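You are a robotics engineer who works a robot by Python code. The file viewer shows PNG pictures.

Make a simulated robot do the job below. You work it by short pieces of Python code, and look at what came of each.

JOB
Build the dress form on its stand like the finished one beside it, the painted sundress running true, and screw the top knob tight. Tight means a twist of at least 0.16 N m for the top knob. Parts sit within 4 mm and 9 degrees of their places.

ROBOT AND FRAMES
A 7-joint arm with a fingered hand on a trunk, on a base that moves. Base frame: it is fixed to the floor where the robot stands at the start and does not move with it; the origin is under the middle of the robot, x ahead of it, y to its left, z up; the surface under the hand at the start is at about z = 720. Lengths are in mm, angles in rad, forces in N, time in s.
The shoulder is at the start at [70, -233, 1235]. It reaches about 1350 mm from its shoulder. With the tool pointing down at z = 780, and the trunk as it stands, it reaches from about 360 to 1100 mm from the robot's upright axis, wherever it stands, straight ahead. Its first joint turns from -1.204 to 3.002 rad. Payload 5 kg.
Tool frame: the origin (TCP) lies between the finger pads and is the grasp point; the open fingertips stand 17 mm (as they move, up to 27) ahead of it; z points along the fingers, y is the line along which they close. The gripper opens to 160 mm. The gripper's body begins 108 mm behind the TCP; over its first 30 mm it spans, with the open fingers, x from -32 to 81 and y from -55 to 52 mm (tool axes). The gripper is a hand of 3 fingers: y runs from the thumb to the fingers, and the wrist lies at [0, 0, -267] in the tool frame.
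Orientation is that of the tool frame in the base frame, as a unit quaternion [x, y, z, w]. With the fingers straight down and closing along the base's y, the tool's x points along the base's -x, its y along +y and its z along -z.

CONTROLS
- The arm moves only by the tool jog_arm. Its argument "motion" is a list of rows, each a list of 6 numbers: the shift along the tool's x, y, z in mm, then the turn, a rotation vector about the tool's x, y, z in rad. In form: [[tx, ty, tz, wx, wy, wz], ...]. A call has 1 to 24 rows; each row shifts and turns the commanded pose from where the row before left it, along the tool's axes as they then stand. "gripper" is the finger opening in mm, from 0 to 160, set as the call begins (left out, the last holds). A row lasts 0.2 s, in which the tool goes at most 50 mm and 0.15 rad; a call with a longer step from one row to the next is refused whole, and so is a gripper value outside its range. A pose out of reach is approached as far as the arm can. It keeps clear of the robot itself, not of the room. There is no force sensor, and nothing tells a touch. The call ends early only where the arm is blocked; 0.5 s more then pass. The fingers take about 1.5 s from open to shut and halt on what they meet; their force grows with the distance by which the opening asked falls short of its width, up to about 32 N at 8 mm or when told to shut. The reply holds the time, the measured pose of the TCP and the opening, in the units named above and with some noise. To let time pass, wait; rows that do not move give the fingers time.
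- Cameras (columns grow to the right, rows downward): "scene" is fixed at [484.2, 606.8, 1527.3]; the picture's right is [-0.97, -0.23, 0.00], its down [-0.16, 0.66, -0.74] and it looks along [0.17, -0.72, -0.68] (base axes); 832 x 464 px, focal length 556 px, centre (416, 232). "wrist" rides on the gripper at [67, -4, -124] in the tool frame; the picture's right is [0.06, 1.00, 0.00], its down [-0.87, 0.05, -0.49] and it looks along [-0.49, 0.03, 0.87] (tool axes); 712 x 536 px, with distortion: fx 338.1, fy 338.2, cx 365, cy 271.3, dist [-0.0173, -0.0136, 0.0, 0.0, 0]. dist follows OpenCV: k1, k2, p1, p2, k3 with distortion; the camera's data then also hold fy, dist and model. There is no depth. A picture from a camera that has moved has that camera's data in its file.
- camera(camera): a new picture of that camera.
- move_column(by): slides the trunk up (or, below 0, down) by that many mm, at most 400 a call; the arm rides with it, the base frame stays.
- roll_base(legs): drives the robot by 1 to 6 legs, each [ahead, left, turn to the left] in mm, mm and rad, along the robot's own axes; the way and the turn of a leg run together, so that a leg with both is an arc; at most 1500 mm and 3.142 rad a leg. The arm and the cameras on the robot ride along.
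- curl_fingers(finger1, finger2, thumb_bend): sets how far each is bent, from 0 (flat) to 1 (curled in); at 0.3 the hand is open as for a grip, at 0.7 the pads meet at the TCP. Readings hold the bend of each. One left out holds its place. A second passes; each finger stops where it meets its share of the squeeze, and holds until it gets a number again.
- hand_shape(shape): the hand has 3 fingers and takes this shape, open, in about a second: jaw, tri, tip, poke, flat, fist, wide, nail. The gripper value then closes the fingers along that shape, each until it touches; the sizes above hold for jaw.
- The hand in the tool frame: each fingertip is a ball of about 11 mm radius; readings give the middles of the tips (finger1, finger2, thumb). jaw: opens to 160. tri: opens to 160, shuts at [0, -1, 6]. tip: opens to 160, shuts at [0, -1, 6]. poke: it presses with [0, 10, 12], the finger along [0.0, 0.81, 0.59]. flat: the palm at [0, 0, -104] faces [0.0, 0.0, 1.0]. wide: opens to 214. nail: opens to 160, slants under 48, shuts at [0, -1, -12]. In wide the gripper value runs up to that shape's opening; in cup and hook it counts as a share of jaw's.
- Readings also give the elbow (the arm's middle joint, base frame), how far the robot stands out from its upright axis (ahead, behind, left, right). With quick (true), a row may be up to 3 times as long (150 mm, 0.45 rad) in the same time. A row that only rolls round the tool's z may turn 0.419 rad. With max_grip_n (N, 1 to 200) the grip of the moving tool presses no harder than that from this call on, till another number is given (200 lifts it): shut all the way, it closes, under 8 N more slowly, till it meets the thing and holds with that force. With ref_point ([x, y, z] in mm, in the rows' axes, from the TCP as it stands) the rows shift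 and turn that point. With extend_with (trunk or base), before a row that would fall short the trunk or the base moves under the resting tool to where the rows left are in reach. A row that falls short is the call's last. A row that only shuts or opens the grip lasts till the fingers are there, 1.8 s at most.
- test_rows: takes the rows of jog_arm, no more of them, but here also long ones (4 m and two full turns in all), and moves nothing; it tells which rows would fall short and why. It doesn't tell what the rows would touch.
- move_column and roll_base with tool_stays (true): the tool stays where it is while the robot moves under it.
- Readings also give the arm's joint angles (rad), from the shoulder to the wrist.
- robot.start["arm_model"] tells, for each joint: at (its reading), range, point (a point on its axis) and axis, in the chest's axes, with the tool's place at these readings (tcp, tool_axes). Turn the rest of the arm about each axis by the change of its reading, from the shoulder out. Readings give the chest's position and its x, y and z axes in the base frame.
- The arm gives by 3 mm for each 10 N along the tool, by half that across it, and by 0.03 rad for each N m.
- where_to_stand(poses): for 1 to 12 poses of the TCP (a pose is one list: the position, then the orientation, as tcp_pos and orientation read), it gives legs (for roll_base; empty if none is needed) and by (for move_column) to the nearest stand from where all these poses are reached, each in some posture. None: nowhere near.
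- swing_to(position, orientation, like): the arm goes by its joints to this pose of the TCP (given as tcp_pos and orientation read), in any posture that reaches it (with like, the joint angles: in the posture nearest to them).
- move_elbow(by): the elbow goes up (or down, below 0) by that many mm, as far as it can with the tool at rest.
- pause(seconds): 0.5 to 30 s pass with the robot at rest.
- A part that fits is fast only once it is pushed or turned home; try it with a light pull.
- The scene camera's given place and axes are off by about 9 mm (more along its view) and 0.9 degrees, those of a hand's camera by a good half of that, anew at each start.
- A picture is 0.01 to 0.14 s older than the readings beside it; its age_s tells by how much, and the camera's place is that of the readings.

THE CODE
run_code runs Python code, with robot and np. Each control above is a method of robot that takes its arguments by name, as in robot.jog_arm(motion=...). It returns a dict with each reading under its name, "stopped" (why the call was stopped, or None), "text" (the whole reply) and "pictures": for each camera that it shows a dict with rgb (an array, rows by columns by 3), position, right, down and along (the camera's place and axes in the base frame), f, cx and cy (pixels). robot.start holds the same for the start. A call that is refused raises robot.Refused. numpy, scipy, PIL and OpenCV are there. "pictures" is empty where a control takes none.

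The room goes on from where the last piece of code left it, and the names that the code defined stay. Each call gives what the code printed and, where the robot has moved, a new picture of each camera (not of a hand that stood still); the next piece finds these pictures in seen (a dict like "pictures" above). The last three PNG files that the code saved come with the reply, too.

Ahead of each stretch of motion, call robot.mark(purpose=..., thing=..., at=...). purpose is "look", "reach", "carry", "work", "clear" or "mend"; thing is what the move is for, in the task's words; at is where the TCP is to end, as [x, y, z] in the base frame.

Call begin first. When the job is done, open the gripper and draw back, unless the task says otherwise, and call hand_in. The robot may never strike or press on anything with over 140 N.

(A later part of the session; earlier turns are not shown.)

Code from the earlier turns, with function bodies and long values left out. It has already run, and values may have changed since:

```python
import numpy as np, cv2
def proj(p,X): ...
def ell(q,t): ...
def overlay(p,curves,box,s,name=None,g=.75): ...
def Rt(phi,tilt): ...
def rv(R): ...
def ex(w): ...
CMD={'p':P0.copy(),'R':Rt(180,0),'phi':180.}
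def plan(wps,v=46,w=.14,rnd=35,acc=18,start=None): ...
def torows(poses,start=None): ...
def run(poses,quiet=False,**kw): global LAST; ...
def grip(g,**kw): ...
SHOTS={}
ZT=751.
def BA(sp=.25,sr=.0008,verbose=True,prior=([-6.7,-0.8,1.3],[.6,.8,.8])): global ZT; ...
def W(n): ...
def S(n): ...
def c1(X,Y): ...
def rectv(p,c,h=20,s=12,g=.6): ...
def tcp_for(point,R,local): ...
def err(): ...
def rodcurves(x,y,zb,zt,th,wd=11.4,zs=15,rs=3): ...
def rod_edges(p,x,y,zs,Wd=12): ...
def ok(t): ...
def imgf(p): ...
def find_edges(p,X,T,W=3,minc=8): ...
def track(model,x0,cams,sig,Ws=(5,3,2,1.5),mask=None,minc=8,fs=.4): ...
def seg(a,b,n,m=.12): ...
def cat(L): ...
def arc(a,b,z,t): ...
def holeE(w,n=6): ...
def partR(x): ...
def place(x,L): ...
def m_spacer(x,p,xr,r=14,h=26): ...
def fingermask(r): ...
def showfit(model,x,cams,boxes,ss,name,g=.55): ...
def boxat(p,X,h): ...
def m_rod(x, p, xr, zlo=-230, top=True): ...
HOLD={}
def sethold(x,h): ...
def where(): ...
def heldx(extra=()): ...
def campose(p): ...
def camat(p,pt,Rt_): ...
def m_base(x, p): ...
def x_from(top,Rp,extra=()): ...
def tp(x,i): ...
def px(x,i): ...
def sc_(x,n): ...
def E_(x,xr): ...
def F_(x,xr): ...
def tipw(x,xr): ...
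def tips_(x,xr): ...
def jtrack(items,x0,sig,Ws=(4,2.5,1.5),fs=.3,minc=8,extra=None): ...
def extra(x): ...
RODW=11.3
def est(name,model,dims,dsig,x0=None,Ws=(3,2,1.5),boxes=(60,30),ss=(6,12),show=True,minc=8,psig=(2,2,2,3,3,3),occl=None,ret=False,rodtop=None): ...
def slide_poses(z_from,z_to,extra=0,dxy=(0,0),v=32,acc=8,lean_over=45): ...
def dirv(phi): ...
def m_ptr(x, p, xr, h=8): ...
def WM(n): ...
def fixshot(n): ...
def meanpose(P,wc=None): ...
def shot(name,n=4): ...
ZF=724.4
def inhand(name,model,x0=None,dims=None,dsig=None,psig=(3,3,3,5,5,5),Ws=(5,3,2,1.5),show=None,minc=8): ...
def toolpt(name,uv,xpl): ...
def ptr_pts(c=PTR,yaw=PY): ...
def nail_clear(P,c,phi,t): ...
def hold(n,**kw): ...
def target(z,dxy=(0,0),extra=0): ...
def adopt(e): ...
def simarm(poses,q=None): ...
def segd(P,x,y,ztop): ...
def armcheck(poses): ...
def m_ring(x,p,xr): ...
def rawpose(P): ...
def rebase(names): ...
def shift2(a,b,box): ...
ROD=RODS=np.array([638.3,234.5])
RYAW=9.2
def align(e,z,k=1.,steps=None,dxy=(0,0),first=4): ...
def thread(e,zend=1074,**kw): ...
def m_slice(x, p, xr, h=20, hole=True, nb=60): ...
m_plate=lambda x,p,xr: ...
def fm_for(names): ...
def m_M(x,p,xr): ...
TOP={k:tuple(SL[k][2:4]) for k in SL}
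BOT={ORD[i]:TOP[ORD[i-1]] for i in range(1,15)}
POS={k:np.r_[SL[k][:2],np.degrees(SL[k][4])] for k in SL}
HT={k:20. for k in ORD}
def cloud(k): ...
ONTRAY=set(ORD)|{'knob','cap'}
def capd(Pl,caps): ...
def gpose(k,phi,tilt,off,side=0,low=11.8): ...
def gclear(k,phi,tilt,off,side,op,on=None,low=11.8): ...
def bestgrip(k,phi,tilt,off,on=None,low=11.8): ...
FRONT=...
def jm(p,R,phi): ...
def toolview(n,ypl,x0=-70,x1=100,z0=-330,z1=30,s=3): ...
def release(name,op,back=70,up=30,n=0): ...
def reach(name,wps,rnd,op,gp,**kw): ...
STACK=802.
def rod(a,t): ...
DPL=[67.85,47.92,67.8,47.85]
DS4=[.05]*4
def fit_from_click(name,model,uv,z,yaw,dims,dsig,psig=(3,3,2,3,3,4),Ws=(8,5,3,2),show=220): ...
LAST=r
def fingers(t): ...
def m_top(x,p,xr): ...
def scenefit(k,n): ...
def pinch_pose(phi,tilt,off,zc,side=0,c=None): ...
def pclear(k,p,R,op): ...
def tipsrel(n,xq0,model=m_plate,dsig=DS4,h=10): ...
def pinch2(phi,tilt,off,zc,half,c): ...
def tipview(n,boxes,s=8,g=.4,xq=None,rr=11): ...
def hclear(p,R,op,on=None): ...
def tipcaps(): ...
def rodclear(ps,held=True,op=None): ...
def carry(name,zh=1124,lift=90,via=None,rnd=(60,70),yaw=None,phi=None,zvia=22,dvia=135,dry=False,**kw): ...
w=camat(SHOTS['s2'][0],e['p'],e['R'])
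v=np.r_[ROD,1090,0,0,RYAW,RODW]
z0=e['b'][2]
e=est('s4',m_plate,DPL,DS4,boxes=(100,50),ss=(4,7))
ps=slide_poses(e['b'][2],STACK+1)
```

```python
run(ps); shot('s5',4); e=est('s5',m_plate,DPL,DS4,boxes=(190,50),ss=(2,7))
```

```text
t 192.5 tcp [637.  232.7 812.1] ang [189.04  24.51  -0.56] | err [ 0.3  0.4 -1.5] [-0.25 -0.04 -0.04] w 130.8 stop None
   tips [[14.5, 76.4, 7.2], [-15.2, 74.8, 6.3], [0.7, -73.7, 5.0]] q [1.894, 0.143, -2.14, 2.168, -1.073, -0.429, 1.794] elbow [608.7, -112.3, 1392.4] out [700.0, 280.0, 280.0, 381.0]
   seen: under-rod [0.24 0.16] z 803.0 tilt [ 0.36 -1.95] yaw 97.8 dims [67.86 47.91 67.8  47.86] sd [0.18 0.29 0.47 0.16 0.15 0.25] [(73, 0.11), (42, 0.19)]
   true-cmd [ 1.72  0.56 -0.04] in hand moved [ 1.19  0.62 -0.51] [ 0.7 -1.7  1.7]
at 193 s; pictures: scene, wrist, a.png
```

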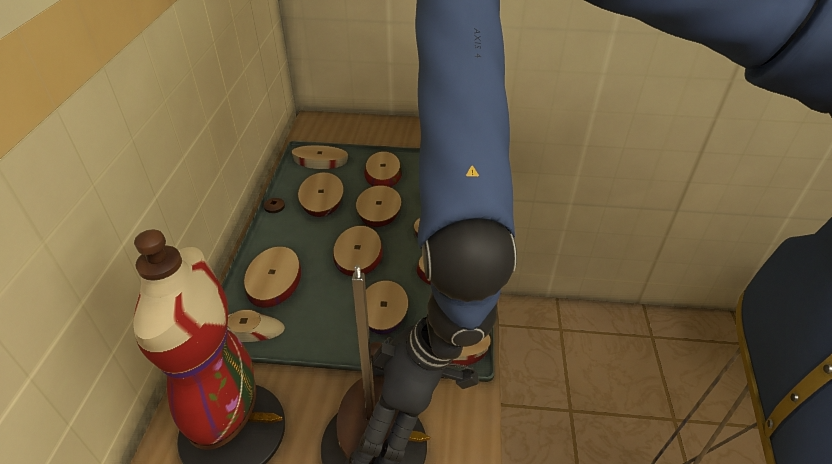

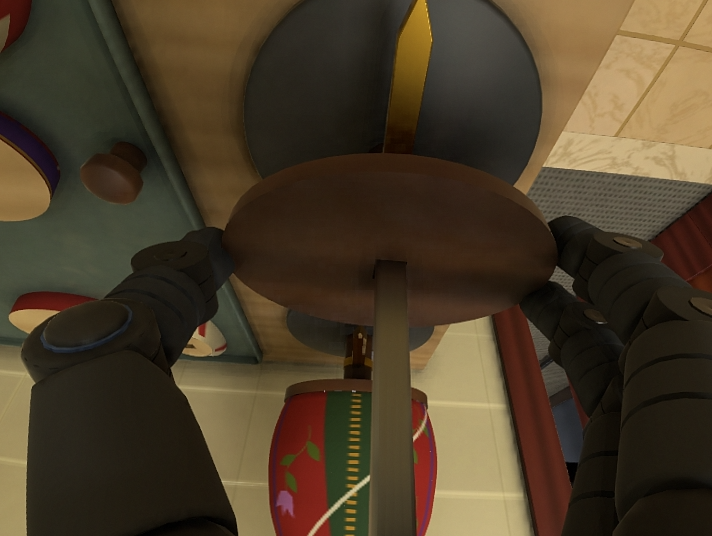

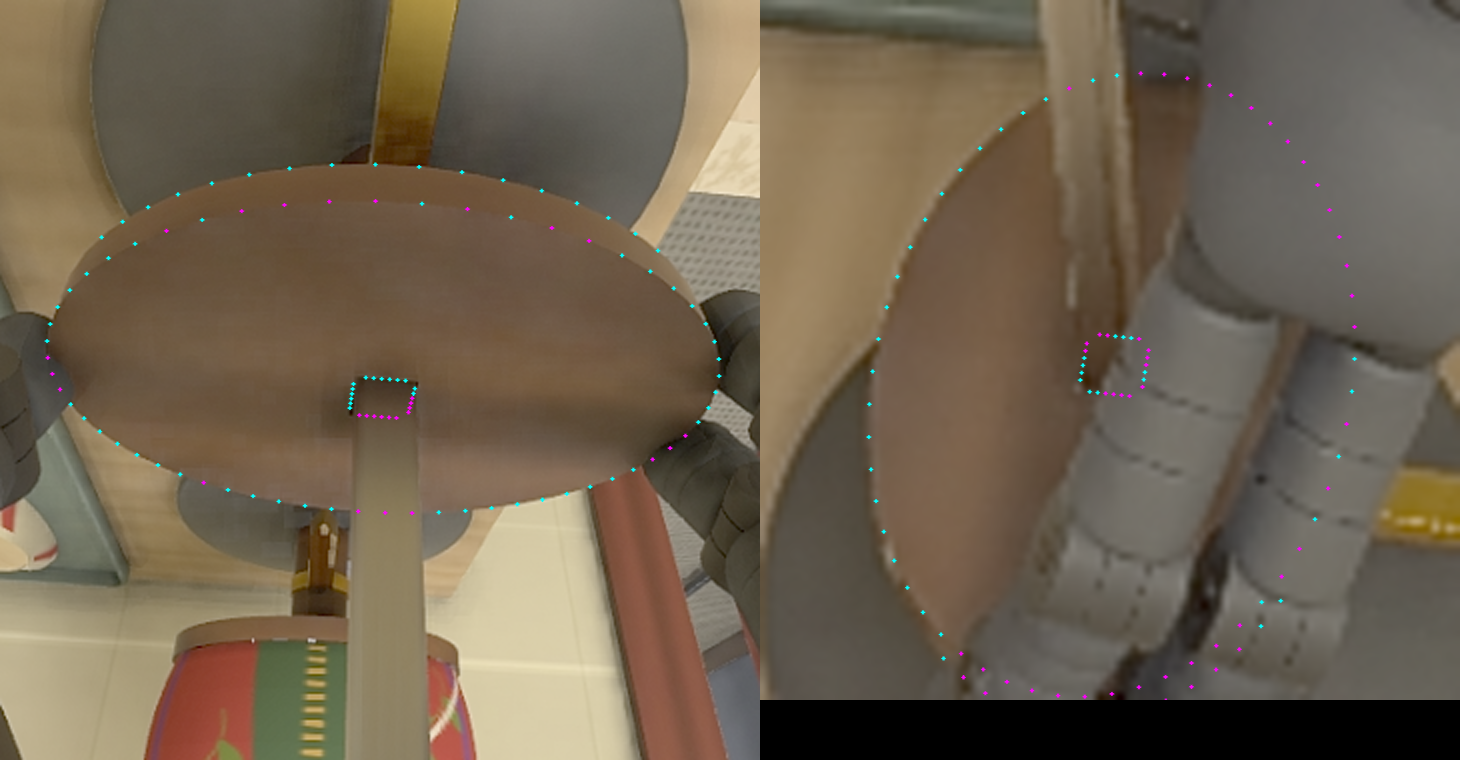

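```python
LOW=14.0
def gpose2(k,phi,tilt,off,side=0,low=None):
    low=LOW if low is None else low
    R=Rt(phi,tilt); c=np.r_[POS[k][:2],0]+dirv(phi)*off+dirv(phi-90)*side; c[2]=ZF+low+15*np.sin(np.radians(tilt)); return c-R@np.array([0,0,6.2]),R
def floorgap(ps,op):
    """least gap of the fingers to the things on the tray along a path"""
    best=(999,)
    for i,(p_,R_,_) in enumerate(ps):
        if p_[2]>860: continue
        h=hclear(p_,R_,op)
        if h and list(h.values())[0]<best[0]: best=(list(h.values())[0],list(h)[0],i)
    return best
def fetch(k,phi,tilt,off,side,op,rel_op,name,prev,back=62,up=22,pre=24,low=None,via=None,dry=False):
    """let go at the stand, draw back, and go to just above slice k"""
    global G
    gp,gR=gpose2(k,phi,tilt,off,side,low); G=dict(k=k,phi=phi,tilt=tilt,off=off,side=side,op=op,low=low,name=name)
    print('   grip gaps',hclear(gp,gR,op))
    w0=(CMD['p']+dirv(CMD['phi'])*back+[0,0,up],CMD['R'],CMD['phi'])
    d=w0[0][:2]-gp[:2]; L=np.linalg.norm(d); d/=L; dph=phi-CMD['phi']
    wps=(via or [])+[(gp+np.r_[d*40,pre+34],Rt(phi-dph*.06,tilt),phi-dph*.06),(gp+[0,0,pre],gR,phi)]
    one=abs(rel_op-op)<1; still=[(CMD['p'],CMD['R'],CMD['phi'])]*2
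    if one: p1=[]; p2=plan([w0]+wps,rnd=[28]+[70]*len(via or [])+[35],acc=14)
    else: p1=plan([w0],acc=16); p2=plan(wps,rnd=[70]*len(via or [])+[35],acc=16,start=dict(p=w0[0],R=w0[1],phi=w0[2]))
    ps=p1+p2; armcheck(ps); rc=rodclear(ps,held=False,op=max(op,rel_op)); fg=floorgap(ps,op); print('   rows',len(ps),'gaps to rod',rc[:2],'to tray things',fg)
    sub=[ps[i] for i in np.unique(np.linspace(0,len(ps)-1,min(24,len(ps))).round().astype(int))]; t=robot.test_rows(motion=torows(sub)); print('  ',t['text'].split('\n')[0])
    if dry or not ok(t) or min(rc[0][0],rc[1][0])<4 or fg[0]<3: print('NOT RUN'); return None
    robot.mark(purpose='clear',thing=prev,at=w0[0].tolist())
    if one: grip(rel_op,quiet=True)
    else: run(still+[still[0]]+p1,gripper=rel_op,quiet=True)
    robot.mark(purpose='reach',thing=name,at=gp.tolist())
    return run(p2,gripper=op)
def dimsof(k): return np.r_[TOP[k],BOT[k]]
DSS=[.1,.1,.3,.3]
def look(n,k=None,model=None,show=True):
    """fit the slice below the hand from the hand camera; returns its pose as the hand sees it"""
    k=k or G['k']; model=model or (m_M if k=='M' else m_slice); shot(n,4); w=W(n); fm=fingermask(LAST)
    xs,inf=track(model,np.r_[POS[k][:2],ZT,0,0,POS[k][2],dimsof(k)],[w],np.r_[4,4,3,.3,.3,3,DSS],Ws=(8,5,3,2,1.5),mask=fm)
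    print('   seen',xs.round(2),'shift',(xs[:3]-np.r_[POS[k][:2],ZT]).round(2),inf['n'],inf['med'],'pose-cmd',(meanpose(SHOTS[n][0])[0]-CMD['p']).round(2))
    if show: showfit(model,xs,[w],[(0,0,712,536)],[1.5],'a.png')
    return xs
STACK=812
fetch('K',286.2,14,17,0,110,146,'slice K (lowest)','bottom plate',dry=True)
```

```text
grip gaps {'K': 4.7, 'G': 19.5, 'cap': 26.4}
   wrist/forearm axis to rod [123. 130.] to finished form 320 joint margin -0.08 last q [ 1.84  0.59 -2.64  1.06 -0.69  0.84 -1.18]
   rows 21 gaps to rod [(12.5, 7.0), (9.8, 0.0)] to tray things (16.2, 'K', 20)
   every row is in reach
NOT RUN
at 193 s; pictures: scene, wrist
```

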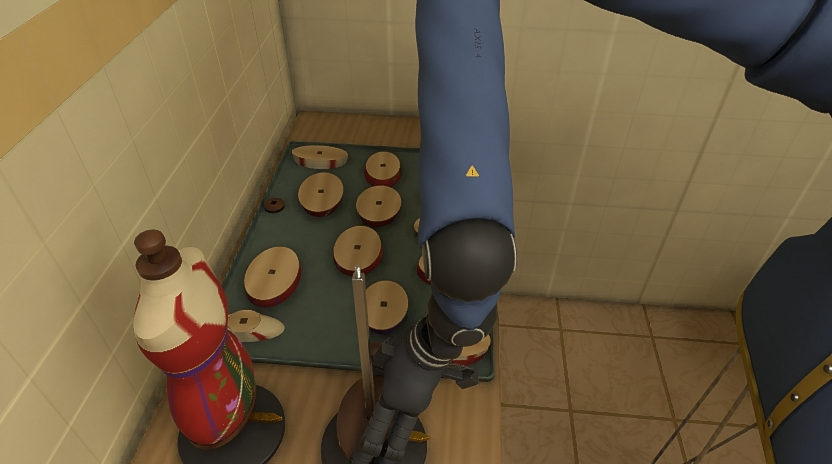

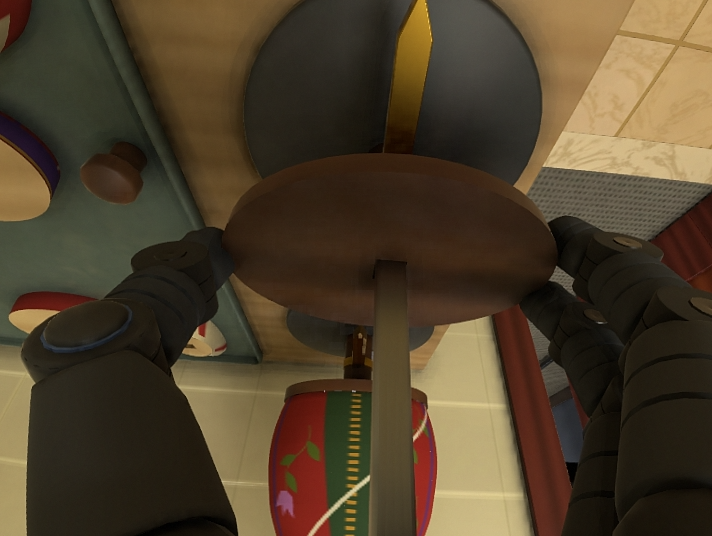

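```python
PLACED=['P']
def stackcloud():
    t=np.linspace(0,2*np.pi,200,endpoint=False); L=[]; z=802
    for k in PLACED:
        for f in np.linspace(0,1,5):
            a,b=np.array(BOT[k])*(1-f)+np.array(TOP[k])*f; L.append(np.c_[ell([*ROD,a,b,np.radians(RYAW+90)],t),np.full(200,z+f*HT[k])])
        z+=HT[k]
    for g in (.85,.7,.5): L.append(np.c_[ell([*ROD,a*g,b*g,np.radians(RYAW+90)],t),np.full(200,z)])
    return np.vstack(L)
def dense(ps,start=None):
    P=[(CMD['p'],CMD['R']) if start is None else start[:2]]+[(a[0],a[1]) for a in ps]; Q=[]
    for (p0,R0),(p1,R1) in zip(P[:-1],P[1:]):
        for f in (.25,.5,.75,1): Q.append((p0+(p1-p0)*f,R0@ex(rv(R0.T@R1)*f)))
    return Q
def stackgap(ps,op,start=None):
    C=stackcloud(); caps=fingers(op/2+10.3); return [round(float(capd((C-p_)@R_,caps).min())) for p_,R_ in dense(ps,start) if np.linalg.norm(p_[:2]-ROD)<200]
def fetch(k,phi,tilt,off,side,op,rel_op,name,prev,back=62,up=22,pre=24,low=None,via=None,dry=False):
    """let go at the stand, draw back, and go to just above slice k"""
    global G
    gp,gR=gpose2(k,phi,tilt,off,side,low); G=dict(k=k,phi=phi,tilt=tilt,off=off,side=side,op=op,low=low,name=name)
    print('   grip gaps',hclear(gp,gR,op))
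    w0=(CMD['p']+dirv(CMD['phi'])*back+[0,0,up],CMD['R'],CMD['phi'])
    d=w0[0][:2]-gp[:2]; L=np.linalg.norm(d); d/=L; dph=phi-CMD['phi']
    wps=(via or [])+[(gp+np.r_[d*40,pre+34],Rt(phi-dph*.06,tilt),phi-dph*.06),(gp+[0,0,pre],gR,phi)]
    one=abs(rel_op-op)<1; still=[(CMD['p'],CMD['R'],CMD['phi'])]*2
    if one: p1=[]; p2=plan([w0]+wps,rnd=[28]+[70]*len(via or [])+[35],acc=14); sg=stackgap(p2,op)
    else: p1=plan([w0],acc=16); p2=plan(wps,rnd=[70]*len(via or [])+[35],acc=16,start=dict(p=w0[0],R=w0[1],phi=w0[2])); sg=stackgap(p1,rel_op)+stackgap(p2,min(op,rel_op),w0)+stackgap(p2,max(op,rel_op),w0)
    ps=p1+p2; armcheck(ps); rc=rodclear(ps,held=False,op=max(op,rel_op)); fg=floorgap(ps,op); print('   rows',len(ps),'gaps to rod',rc[:2],'to tray things',fg,'to stack',min(sg),sg[:1])
    sub=[ps[i] for i in np.unique(np.linspace(0,len(ps)-1,min(24,len(ps))).round().astype(int))]; t=robot.test_rows(motion=torows(sub)); print('  ',t['text'].split('\n')[0])
    if dry or not ok(t) or min(rc[0][0],rc[1][0])<4 or fg[0]<3 or min(sg)<min(3,sg[0]): print('NOT RUN',sg); return None
    robot.mark(purpose='clear',thing=prev,at=w0[0].tolist())
    if one: grip(rel_op,quiet=True)
    else: run(still+[still[0]]+p1,gripper=rel_op,quiet=True)
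    robot.mark(purpose='reach',thing=name,at=gp.tolist())
    return run(p2,gripper=op)
via=[(np.array([590.,90,838]),Rt(215,20),215)]
fetch('K',286.2,14,17,0,110,146,'slice K (lowest)','bottom plate',back=70,up=26,via=via,dry=True)
```

```text
grip gaps {'K': 4.7, 'G': 19.5, 'cap': 26.4}
   wrist/forearm axis to rod [124. 132.] to finished form 321 joint margin -0.03 last q [ 1.83  0.6  -2.59  1.05 -0.75  0.82 -1.22]
   rows 21 gaps to rod [(57.3, 6.2), (10.1, 0.0)] to tray things (16.2, 'K', 20) to stack 5 [5]
   every row is in reach
NOT RUN [5, 5, 5, 5, 6, 8, 10, 13, 16, 20, 24, 28, 30, 32, 35, 37, 28, 27, 26, 25, 24, 24, 23, 23, 23, 24, 25, 27, 29, 31, 35, 39, 42, 47, 52, 58, 64, 70, 36, 35, 33, 32, 31, 29, 28, 28, 27, 27, 28, 30, 31, 33, 35, 39, 41, 45, 49, 55, 59, 64]
at 193 s; pictures: scene, wrist
```

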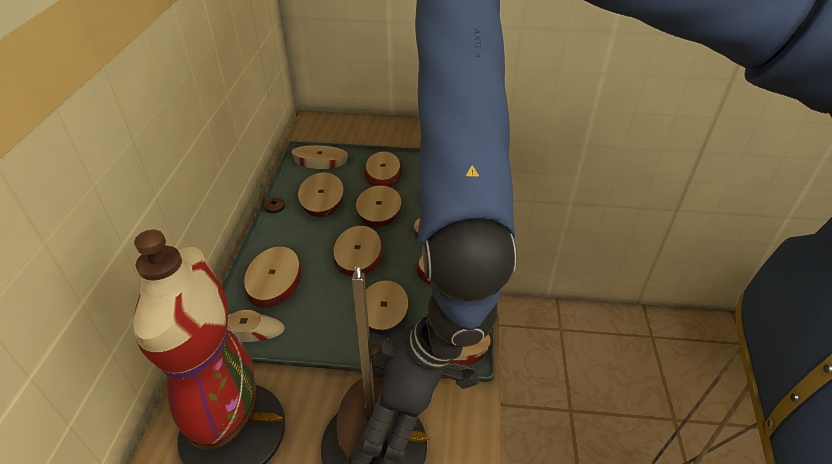

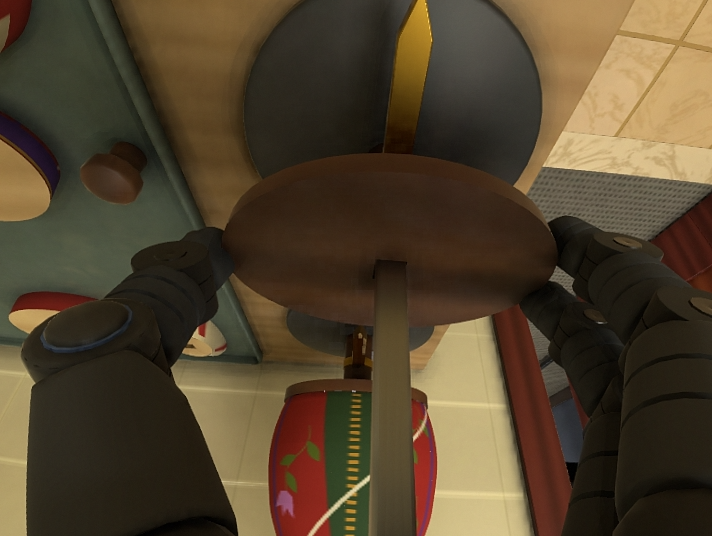

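```python
fetch('K',286.2,14,17,0,110,146,'slice K (lowest)','bottom plate',back=66,up=26,via=via)
xs=look('k1')
```

```text
grip gaps {'K': 4.7, 'G': 19.5, 'cap': 26.4}
   wrist/forearm axis to rod [124. 131.] to finished form 320 joint margin -0.03 last q [ 1.83  0.6  -2.59  1.05 -0.75  0.82 -1.22]
   rows 21 gaps to rod [(55.3, 6.2), (10.0, 0.0)] to tray things (16.2, 'K', 20) to stack 5 [5]
   every row is in reach
t 199.1 tcp [ 928.8 -328.   774.5] ang [286.07  13.97   0.16] | err [-0.1 -3.   2.5] [-0.08  0.15 -0.13] w 108.4 stop None
   tips [[14.6, 65.2, 6.5], [-15.3, 65.8, 6.3], [-0.1, -66.8, 4.5]] q [1.702, 0.667, -2.225, 0.965, -1.117, 0.641, -1.485] elbow [528.5, -386.0, 1276.4] out [1028.0, 280.0, 280.0, 660.0]
   seen [ 925.2  -306.17  743.63   -0.12   -0.01  105.9    71.16   50.43   66.5    47.  ] shift [ 1.44  1.04 -0.83] 84 0.08 pose-cmd [-0.46 -1.84  1.73]
at 199 s; pictures: scene, wrist, a.png
```

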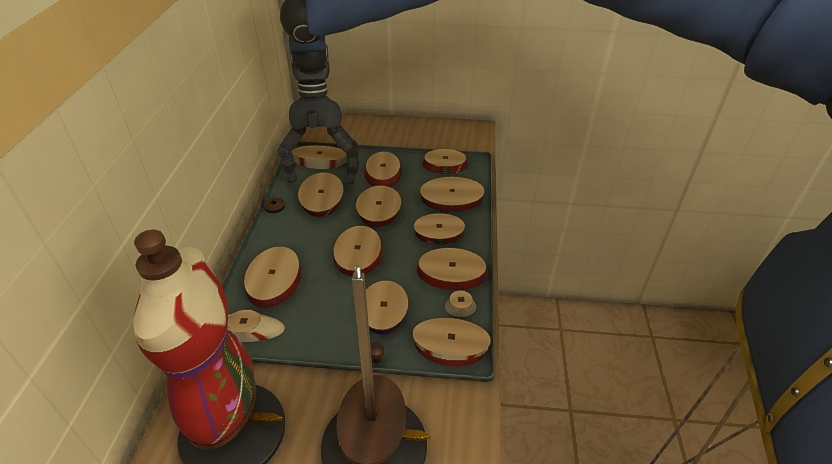

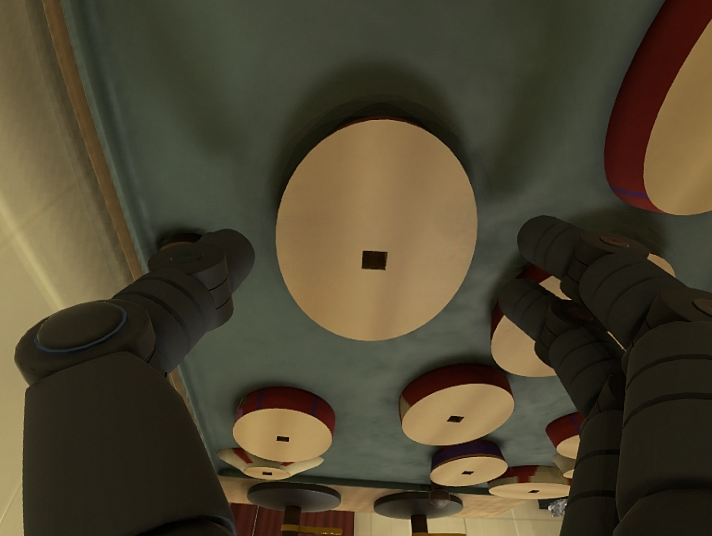

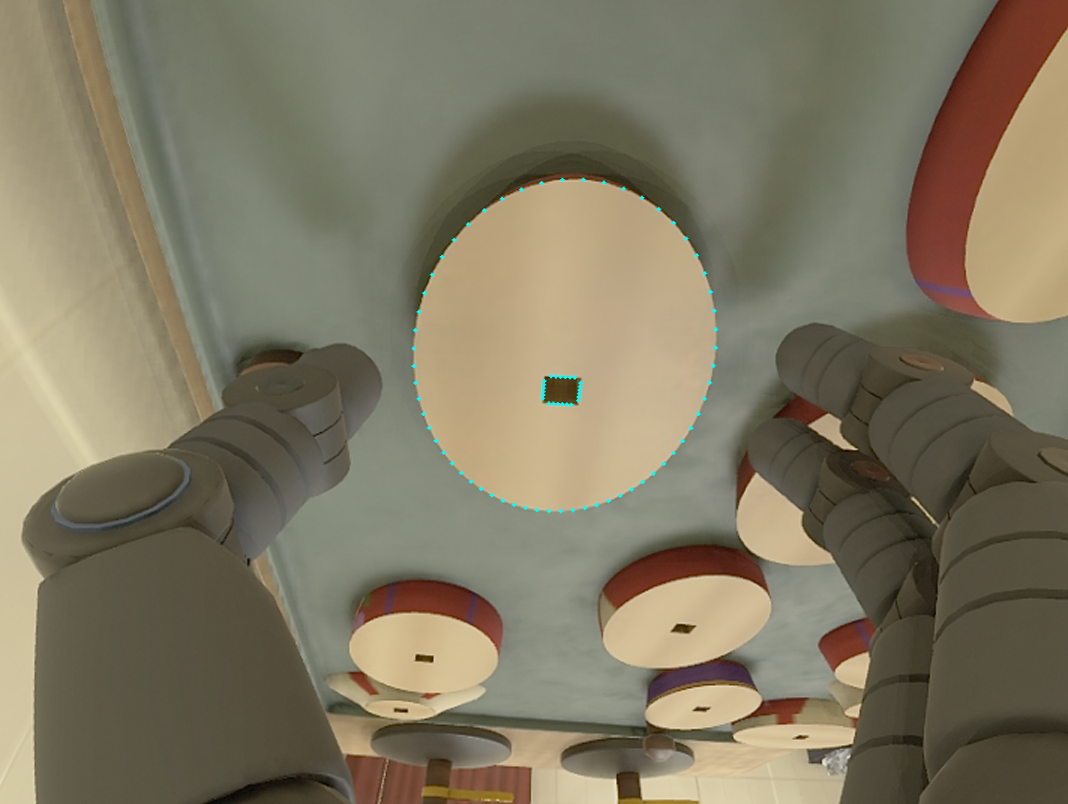

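```python
def take(n0,xs,n,N=24,kk=.75,model=None,nh=3,close=None):
    k=G['k']; model=model or (m_M if k=='M' else m_slice)
    ep=meanpose(SHOTS[n0][0])[0]-CMD['p']; gp,gR=gpose2(k,G['phi'],G['tilt'],G['off'],G['side'],G['low'])
    d=xs[:3]-np.r_[POS[k][:2],ZT]; gp=gp+d-ep*[kk,kk,.9]
    h=CMD['p'][2]-gp[2]; lat=gp-CMD['p']; lat[2]=0
    ps=[(CMD['p']+lat*a-[0,0,h*b],gR,G['phi']) for a,b in ((.6,.12),(1,.38),(1,.7),(1,.92),(1,1))]
    run(ps,quiet=True); grip(close or max(0,G['op']-34),max_grip_n=N,quiet=True); hold(nh); shot(n,4)
    HOLD.update(h=20,ab=tuple(np.maximum(TOP[k],BOT[k])),yaw=(POS[k][2]+RYAW+180-FRONT[k])%360); HOLD.pop('loc',None)
    xh=inhand(n,model,xs,dsig=DSS,psig=(4,4,3,3,3,5),Ws=(10,6,4,3,2,1.5),show=170); tipsrel(n,xh,model,DSS,20); print('   wanted yaw',HOLD['yaw']); return xh
print(FRONT)
xh=take('k1',xs,'k2')
```

```text
{'K': 196.3, 'B': 285.8, 'L': 7.9, 'D': 278.0, 'F': 194.7, 'A': 101.7, 'C': 105.1, 'I': 9.0, 'G': 189.0, 'H': 9.5, 'E': 275.2, 'J': 96.7, 'M': 101, 'N': 199}
t 202.8 tcp [ 930.4 -323.9  750.5] ang [285.99  13.89   0.26] | err [-0.3 -1.3  4.8] [-0.18  0.22 -0.21] w 90.0 stop None
   tips [[13.8, 52.3, 5.7], [-15.1, 57.8, 5.4], [0.1, -57.8, 4.5]] q [1.632, 0.66, -2.147, 0.922, -1.141, 0.592, -1.52] elbow [536.7, -380.1, 1249.8] out [1028.0, 280.0, 280.0, 654.0]
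   in hand [-11.5   -0.72  28.47] world tilt/yaw [  0.1  -0.1 105.7]  n 77 med 0.08
k2 [ 925.81 -305.9   743.29    0.09   -0.08  105.67] 77 0.08 tcp rel [-17.99   0.45  24.86] ang [180.35  13.89   0.37] tips [[-30.3, 52.7, 16.4], [-2.4, 58.4, 23.6], [-16.7, -57.3, 20.1]]
   wanted yaw 99.06514660957038
at 203 s; pictures: scene, wrist, a.png
```

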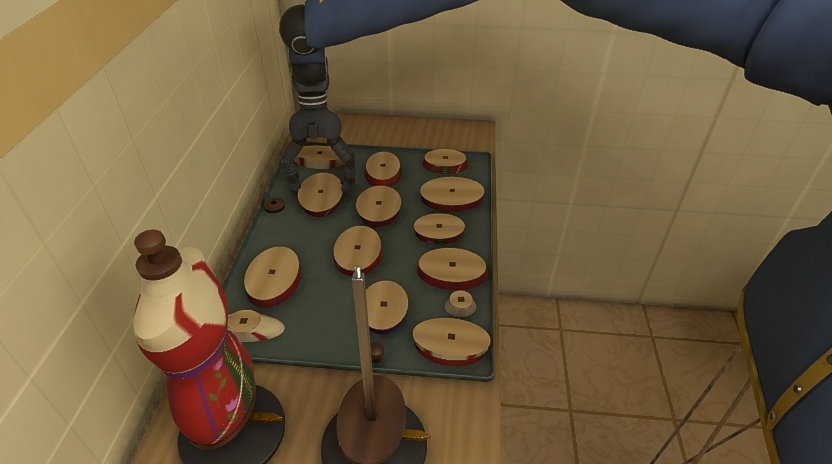

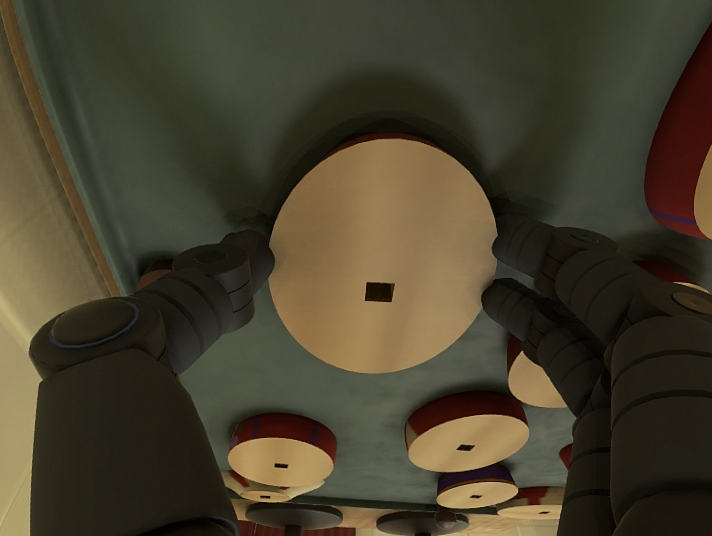

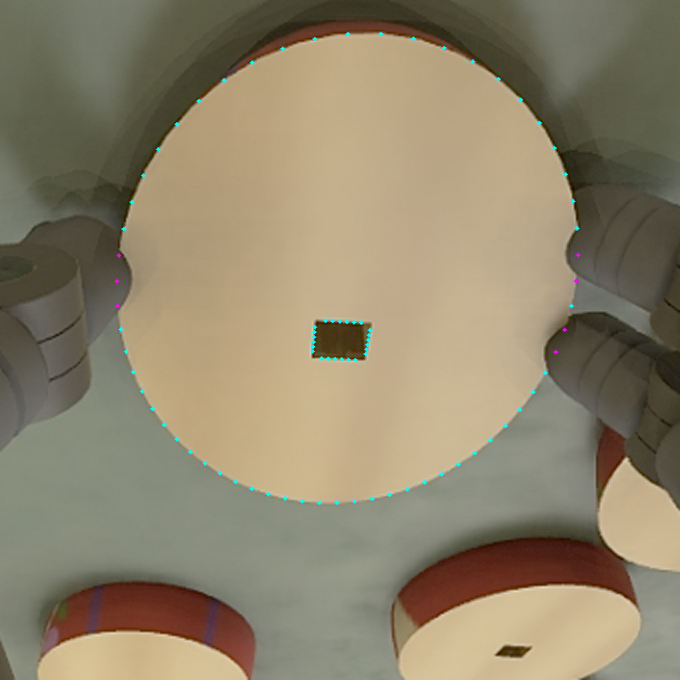

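```python
LOW=12.3
run([(CMD['p']-[0,0,z],CMD['R'],CMD['phi']) for z in (0,.5,2.5,4)],gripper=101,quiet=True); shot('k3',2); tipsrel('k3',xh,m_slice,DSS,20)
grip(76,max_grip_n=24,quiet=True); hold(3); shot('k4',4)
xh=inhand('k4',m_slice,xh,dsig=DSS); _=tipsrel('k4',xh,m_slice,DSS,20)
```

```text
k3 [ 926.22 -305.84  742.35    0.05   -0.09  105.6 ] 83 0.09 tcp rel [-18.06   1.21  21.87] ang [180.4   13.76   0.52] tips [[-31.6, 61.1, 13.1], [-1.9, 62.1, 19.1], [-16.5, -60.7, 17.8]]
t 206.3 tcp [ 928.2 -324.8  745.4] ang [285.89  13.55   0.74] | err [-2.5 -2.2  3.7] [-0.63  0.58 -0.31] w 88.7 stop None
   tips [[14.9, 54.3, 6.4], [-14.3, 59.4, 6.1], [0.0, -55.7, 5.1]] q [1.628, 0.653, -2.154, 0.913, -1.147, 0.593, -1.522] elbow [537.0, -377.7, 1250.5] out [1026.0, 280.0, 280.0, 651.0]
   in hand [-12.64   1.32  24.99] world tilt/yaw [ -0.1  -0.1 104.9] moved [-1.14  2.04 -3.47] [ 0.6 -0.1  0.6] n 78 med 0.09
k4 [ 922.9  -306.62  742.97   -0.08   -0.13  104.9 ] 78 0.08 tcp rel [-18.19  -1.94  21.2 ] ang [181.06  13.82   0.79] tips [[-32.1, 52.2, 12.2], [-3.9, 57.8, 19.5], [-15.9, -57.5, 15.5]]
at 206 s; pictures: scene, wrist
```

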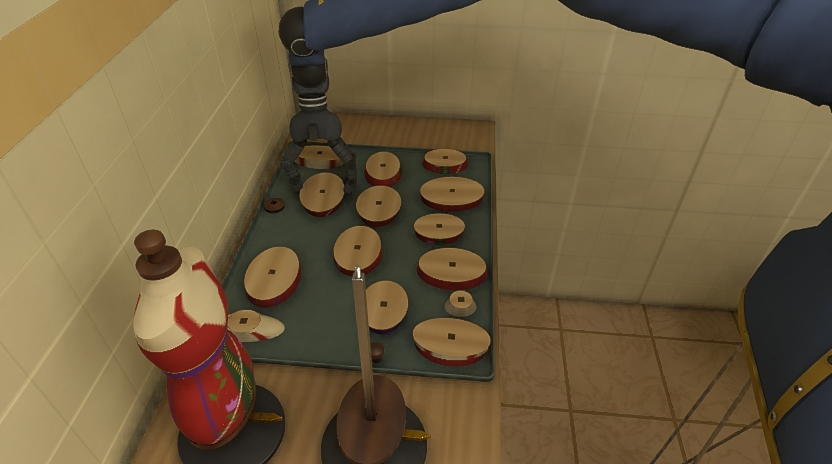

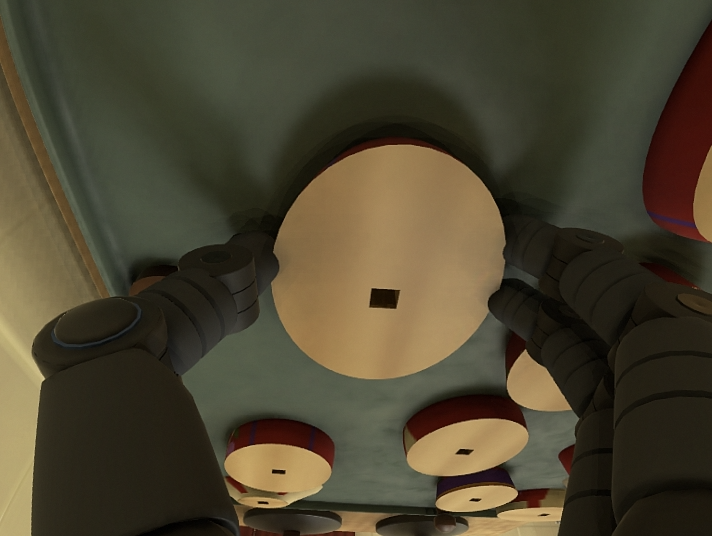

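```python
HOLD['yaw']=99.2; ONTRAY.discard('K')
def hover(n,model=None):
    k=G['k']; model=model or (m_M if k=='M' else m_slice)
    shot(n,4); inhand(n,model,None,dimsof(k),DSS,psig=(3,3,3,6,6,4),Ws=(8,5,3,2,1.5)); return est(n,model,dimsof(k),DSS,boxes=(170,70),ss=(2,5))
def again(n,model=None,boxes=(60,70),ss=(6,5)):
    k=G['k']; model=model or (m_M if k=='M' else m_slice)
    shot(n,4); return est(n,model,dimsof(k),DSS,boxes=boxes,ss=ss)
if carry(G['name'],lift=70,zvia=18): e=hover('k5')
```

```text
wrist/forearm axis to rod [301. 385.] to finished form 307 joint margin 0.07 last q [ 2.03  0.46 -1.61  1.94 -1.32  0.51 -0.16]
20 every row is in reach
fingertips at the last pose, as now bent (base frame): [[592.0, 195.0, 1136.0], [581.0, 223.0, 1144.0], [697.0, 229.0, 1139.0]]
   gaps to rod (fingers, hand, part) [(50.3, 19.8), (65.3, 19.8), (10.0, 19.8)]
t 211.4 tcp [ 643.9  218.8 1144.5] ang [280.01  13.54   1.02] | err [ 0.8  2.  -0.7] [-0.32  0.18 -0.25] w 88.2 stop None
   tips [[14.8, 53.0, 6.1], [-15.3, 59.3, 6.0], [0.0, -55.7, 5.1]] q [2.154, 0.447, -1.766, 1.948, -1.171, 0.571, -0.122] elbow [509.4, -272.8, 1515.1] out [741.0, 280.0, 280.0, 529.0]
   in hand [-12.86   0.62  25.05] world tilt/yaw [-0.6 -0.1 99. ] moved [-0.22 -0.69  0.06] [ 0.3  0.5 -0.1] n 80 med 0.1
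   seen: under-rod [0.6  2.08] z 1123.2 tilt [-0.74  0.15] yaw 98.9 dims [71.24 50.5  65.94 46.8 ] sd [0.15 0.31 0.33 0.1  0.12 0.16] [(80, 0.1), (88, 0.1), (25, 0.16)]
   true-cmd [ 0.11  1.65 -0.59] in hand moved [-0.14  0.02  0.21] [-0.1 -0.   0.1]
at 211 s; pictures: scene, wrist, a.png
```

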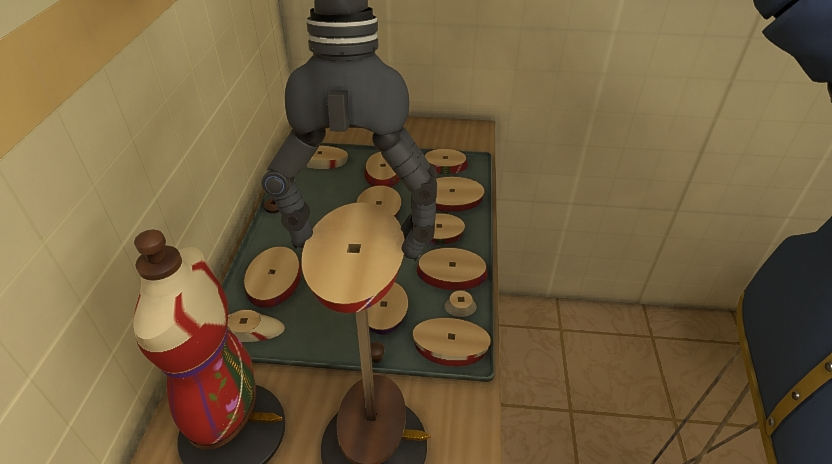

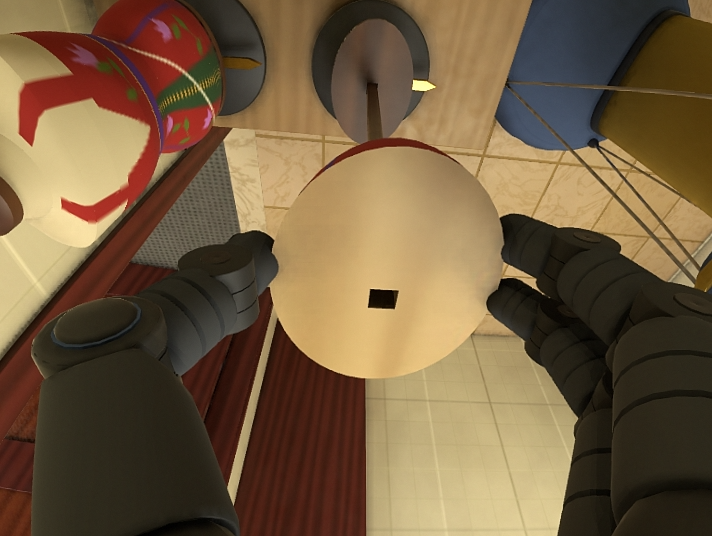

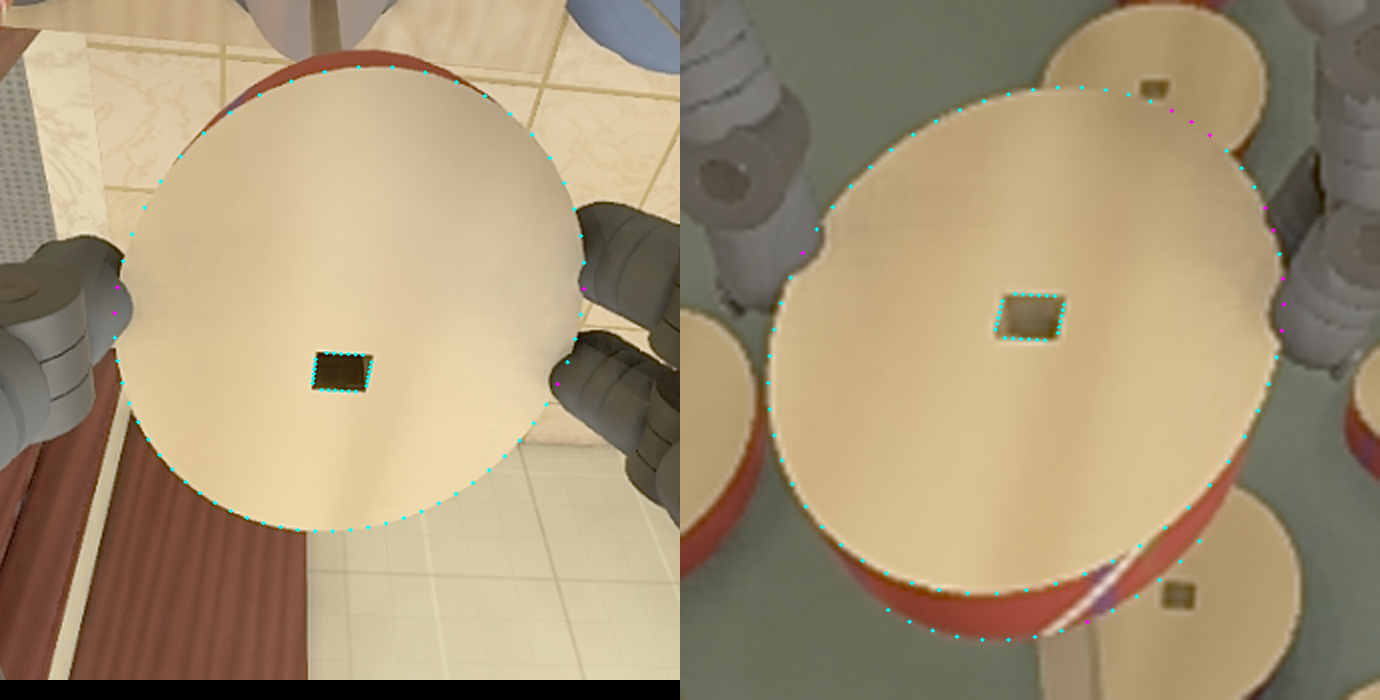

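```python
def insert(e,n,zend=1074,k0=.6,model=None):
    run(align(e,1104,first=2,k=k0),quiet=True); e=again(n+'a',model)
    for it in range(2):
        err=np.linalg.norm(e['b'][:2]-ROD)
        if err<1.5 and np.abs(e['x'][3:5]).max()<1 and abs((e['x'][5]-HOLD['yaw']+180)%360-180)<1.6: break
        z0=e['b'][2]; run(align(e,0,steps=[z0-.4,max(z0-1,1102.5)],k=.85),quiet=True); e=again(n+'b%d'%it,model)
    else: print('NOT ALIGNED'); return e
    thread(e,zend,k=.8); e=again(n+'c',model); e['on']=abs(e['b'][2]-zend)<3 and np.abs(e['x'][3:5]).max()<1.3 and not LAST['stopped']; print('   on the rod:',e['on']); return e
e=insert(e,'k6')
```

```text
seen: under-rod [0.48 0.71] z 1103.9 tilt [ 0.   -0.16] yaw 99.4 dims [71.23 50.53 65.93 46.8 ] sd [0.14 0.31 0.34 0.1  0.12 0.15] [(79, 0.09), (89, 0.11), (20, 0.16)]
   true-cmd [ 0.57  1.71 -0.4 ] in hand moved [-0.01  0.01  0.01] [ 0.  -0.  -0.1]
t 214.3 tcp [ 643.1  215.7 1094.9] ang [279.95  14.21   1.13] | err [ 0.9  0.9 -0.7] [-0.25  0.19 -0.32] w 88.2 stop None
   tips [[14.8, 53.0, 6.1], [-15.3, 59.3, 6.0], [0.0, -55.7, 5.1]] q [2.089, 0.461, -1.78, 1.986, -1.141, 0.49, -0.113] elbow [524.8, -280.7, 1487.5] out [740.0, 280.0, 280.0, 537.0]
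   seen: under-rod [-0.27 -0.09] z 1073.9 tilt [-0.27  0.27] yaw 98.9 dims [71.21 50.47 66.09 46.87] sd [0.14 0.3  0.36 0.11 0.13 0.16] [(78, 0.15), (88, 0.1), (12, 0.11)]
   true-cmd [-0.06  1.4  -0.49] in hand moved [ 0.11 -0.26 -0.1 ] [-0.   0.1  0.2]
   on the rod: True
at 214 s; pictures: scene, wrist, a.png
```

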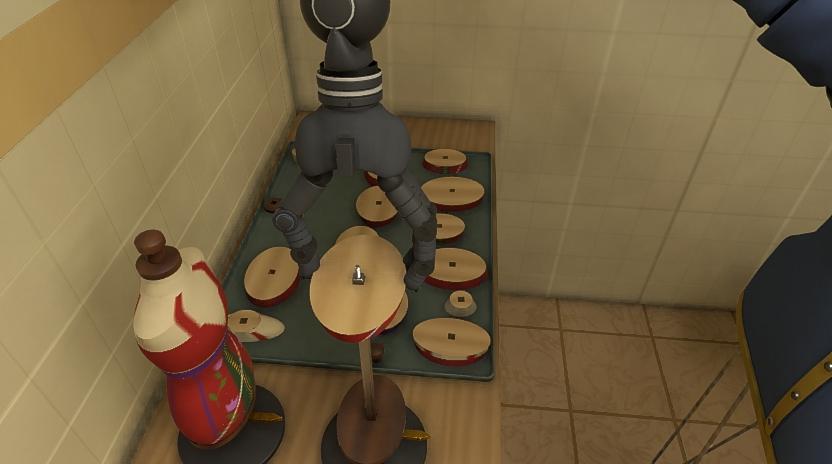

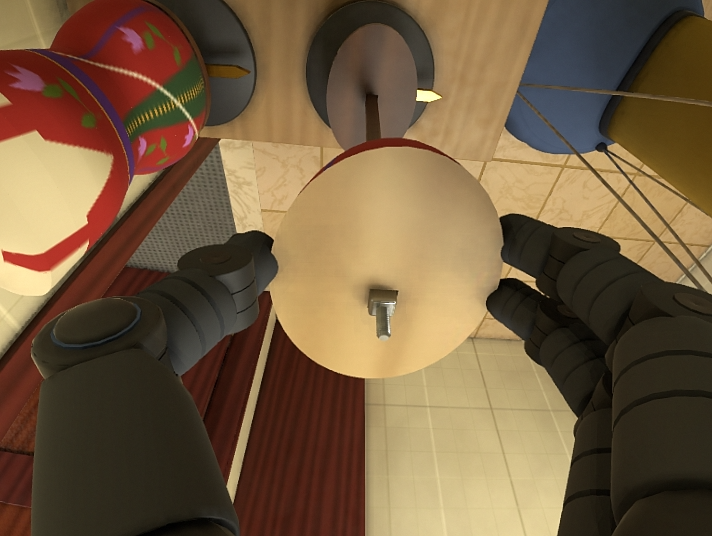

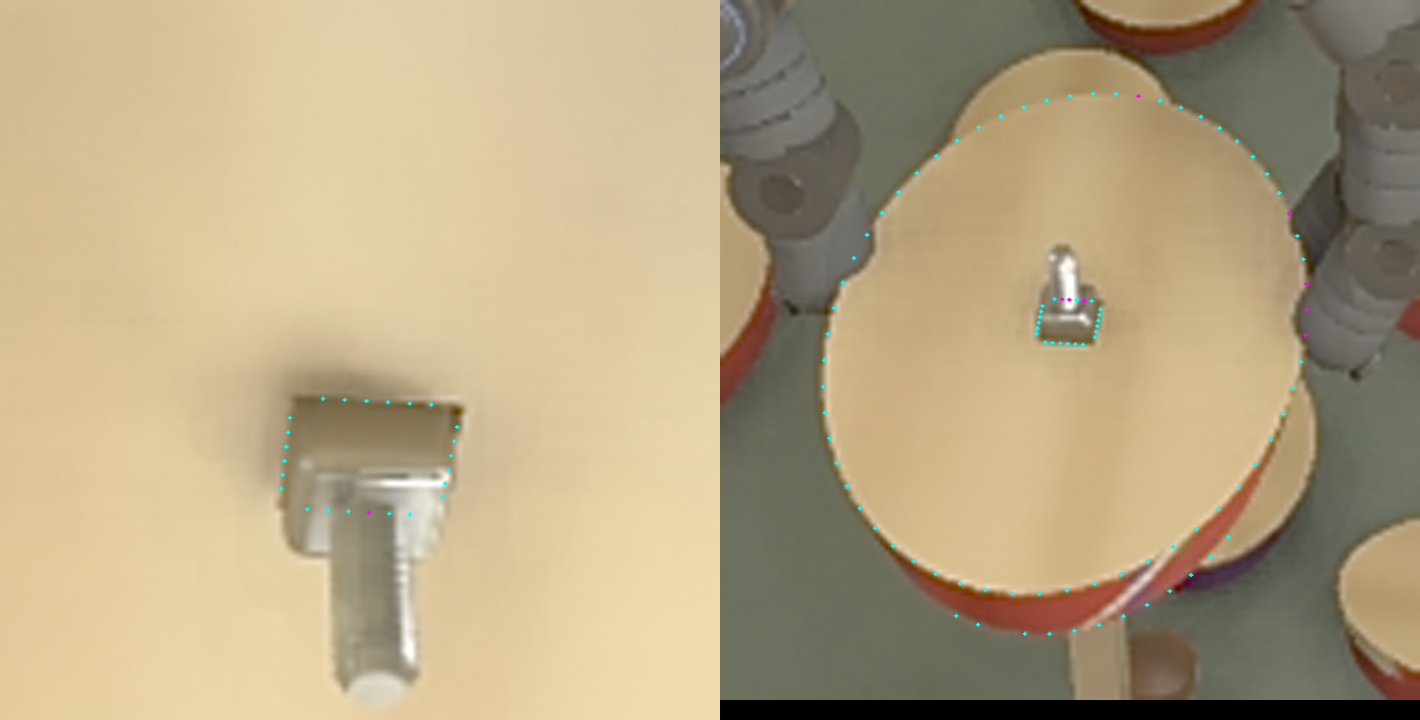

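```python
def slide(e,n,model=None,v=30,dz=.6,dxy=(0,0)):
    adopt(e); ps=slide_poses(e['b'][2],STACK+dz,v=v,dxy=dxy); armcheck(ps); rc=rodclear(ps,held=False); t=robot.test_rows(motion=torows(ps)); print('   rows',len(ps),'gaps to rod',rc[:2],t['text'].split('\n')[0])
    if not ok(t) or rc[1][0]<3.5: print('NOT RUN'); return e
    run(ps); return again(n,model,boxes=(170,70),ss=(2,5))
e=slide(e,'k7')
```

```text
wrist/forearm axis to rod [ 87. 128.] to finished form 225 joint margin 0.33 last q [ 1.78  0.43 -1.96  1.99 -0.97  0.12 -0.19]
   rows 13 gaps to rod [(39.5, 0.0), (6.1, 5.0)] every row is in reach
t 217.3 tcp [641.3 215.6 834.2] ang [280.1   14.28   1.03] | err [-0.9  0.8 -0.1] [-0.16  0.1  -0.17] w 87.8 stop None
   tips [[15.0, 51.9, 5.9], [-15.1, 58.0, 6.6], [0.1, -56.0, 5.5]] q [1.78, 0.426, -1.967, 1.99, -0.974, 0.115, -0.19] elbow [587.6, -261.7, 1332.0] out [739.0, 280.0, 280.0, 525.0]
   seen: under-rod [ 0.   -0.27] z 813.8 tilt [ 0.43 -0.2 ] yaw 99.0 dims [71.22 50.49 66.4  46.99] sd [0.14 0.25 0.45 0.14 0.21 0.21] [(64, 0.17), (71, 0.11)]
   true-cmd [-0.17  0.64  0.29] in hand moved [-0.54 -0.39 -0.28] [ 0.3 -0.5 -0.3]
at 217 s; pictures: scene, wrist, a.png
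```

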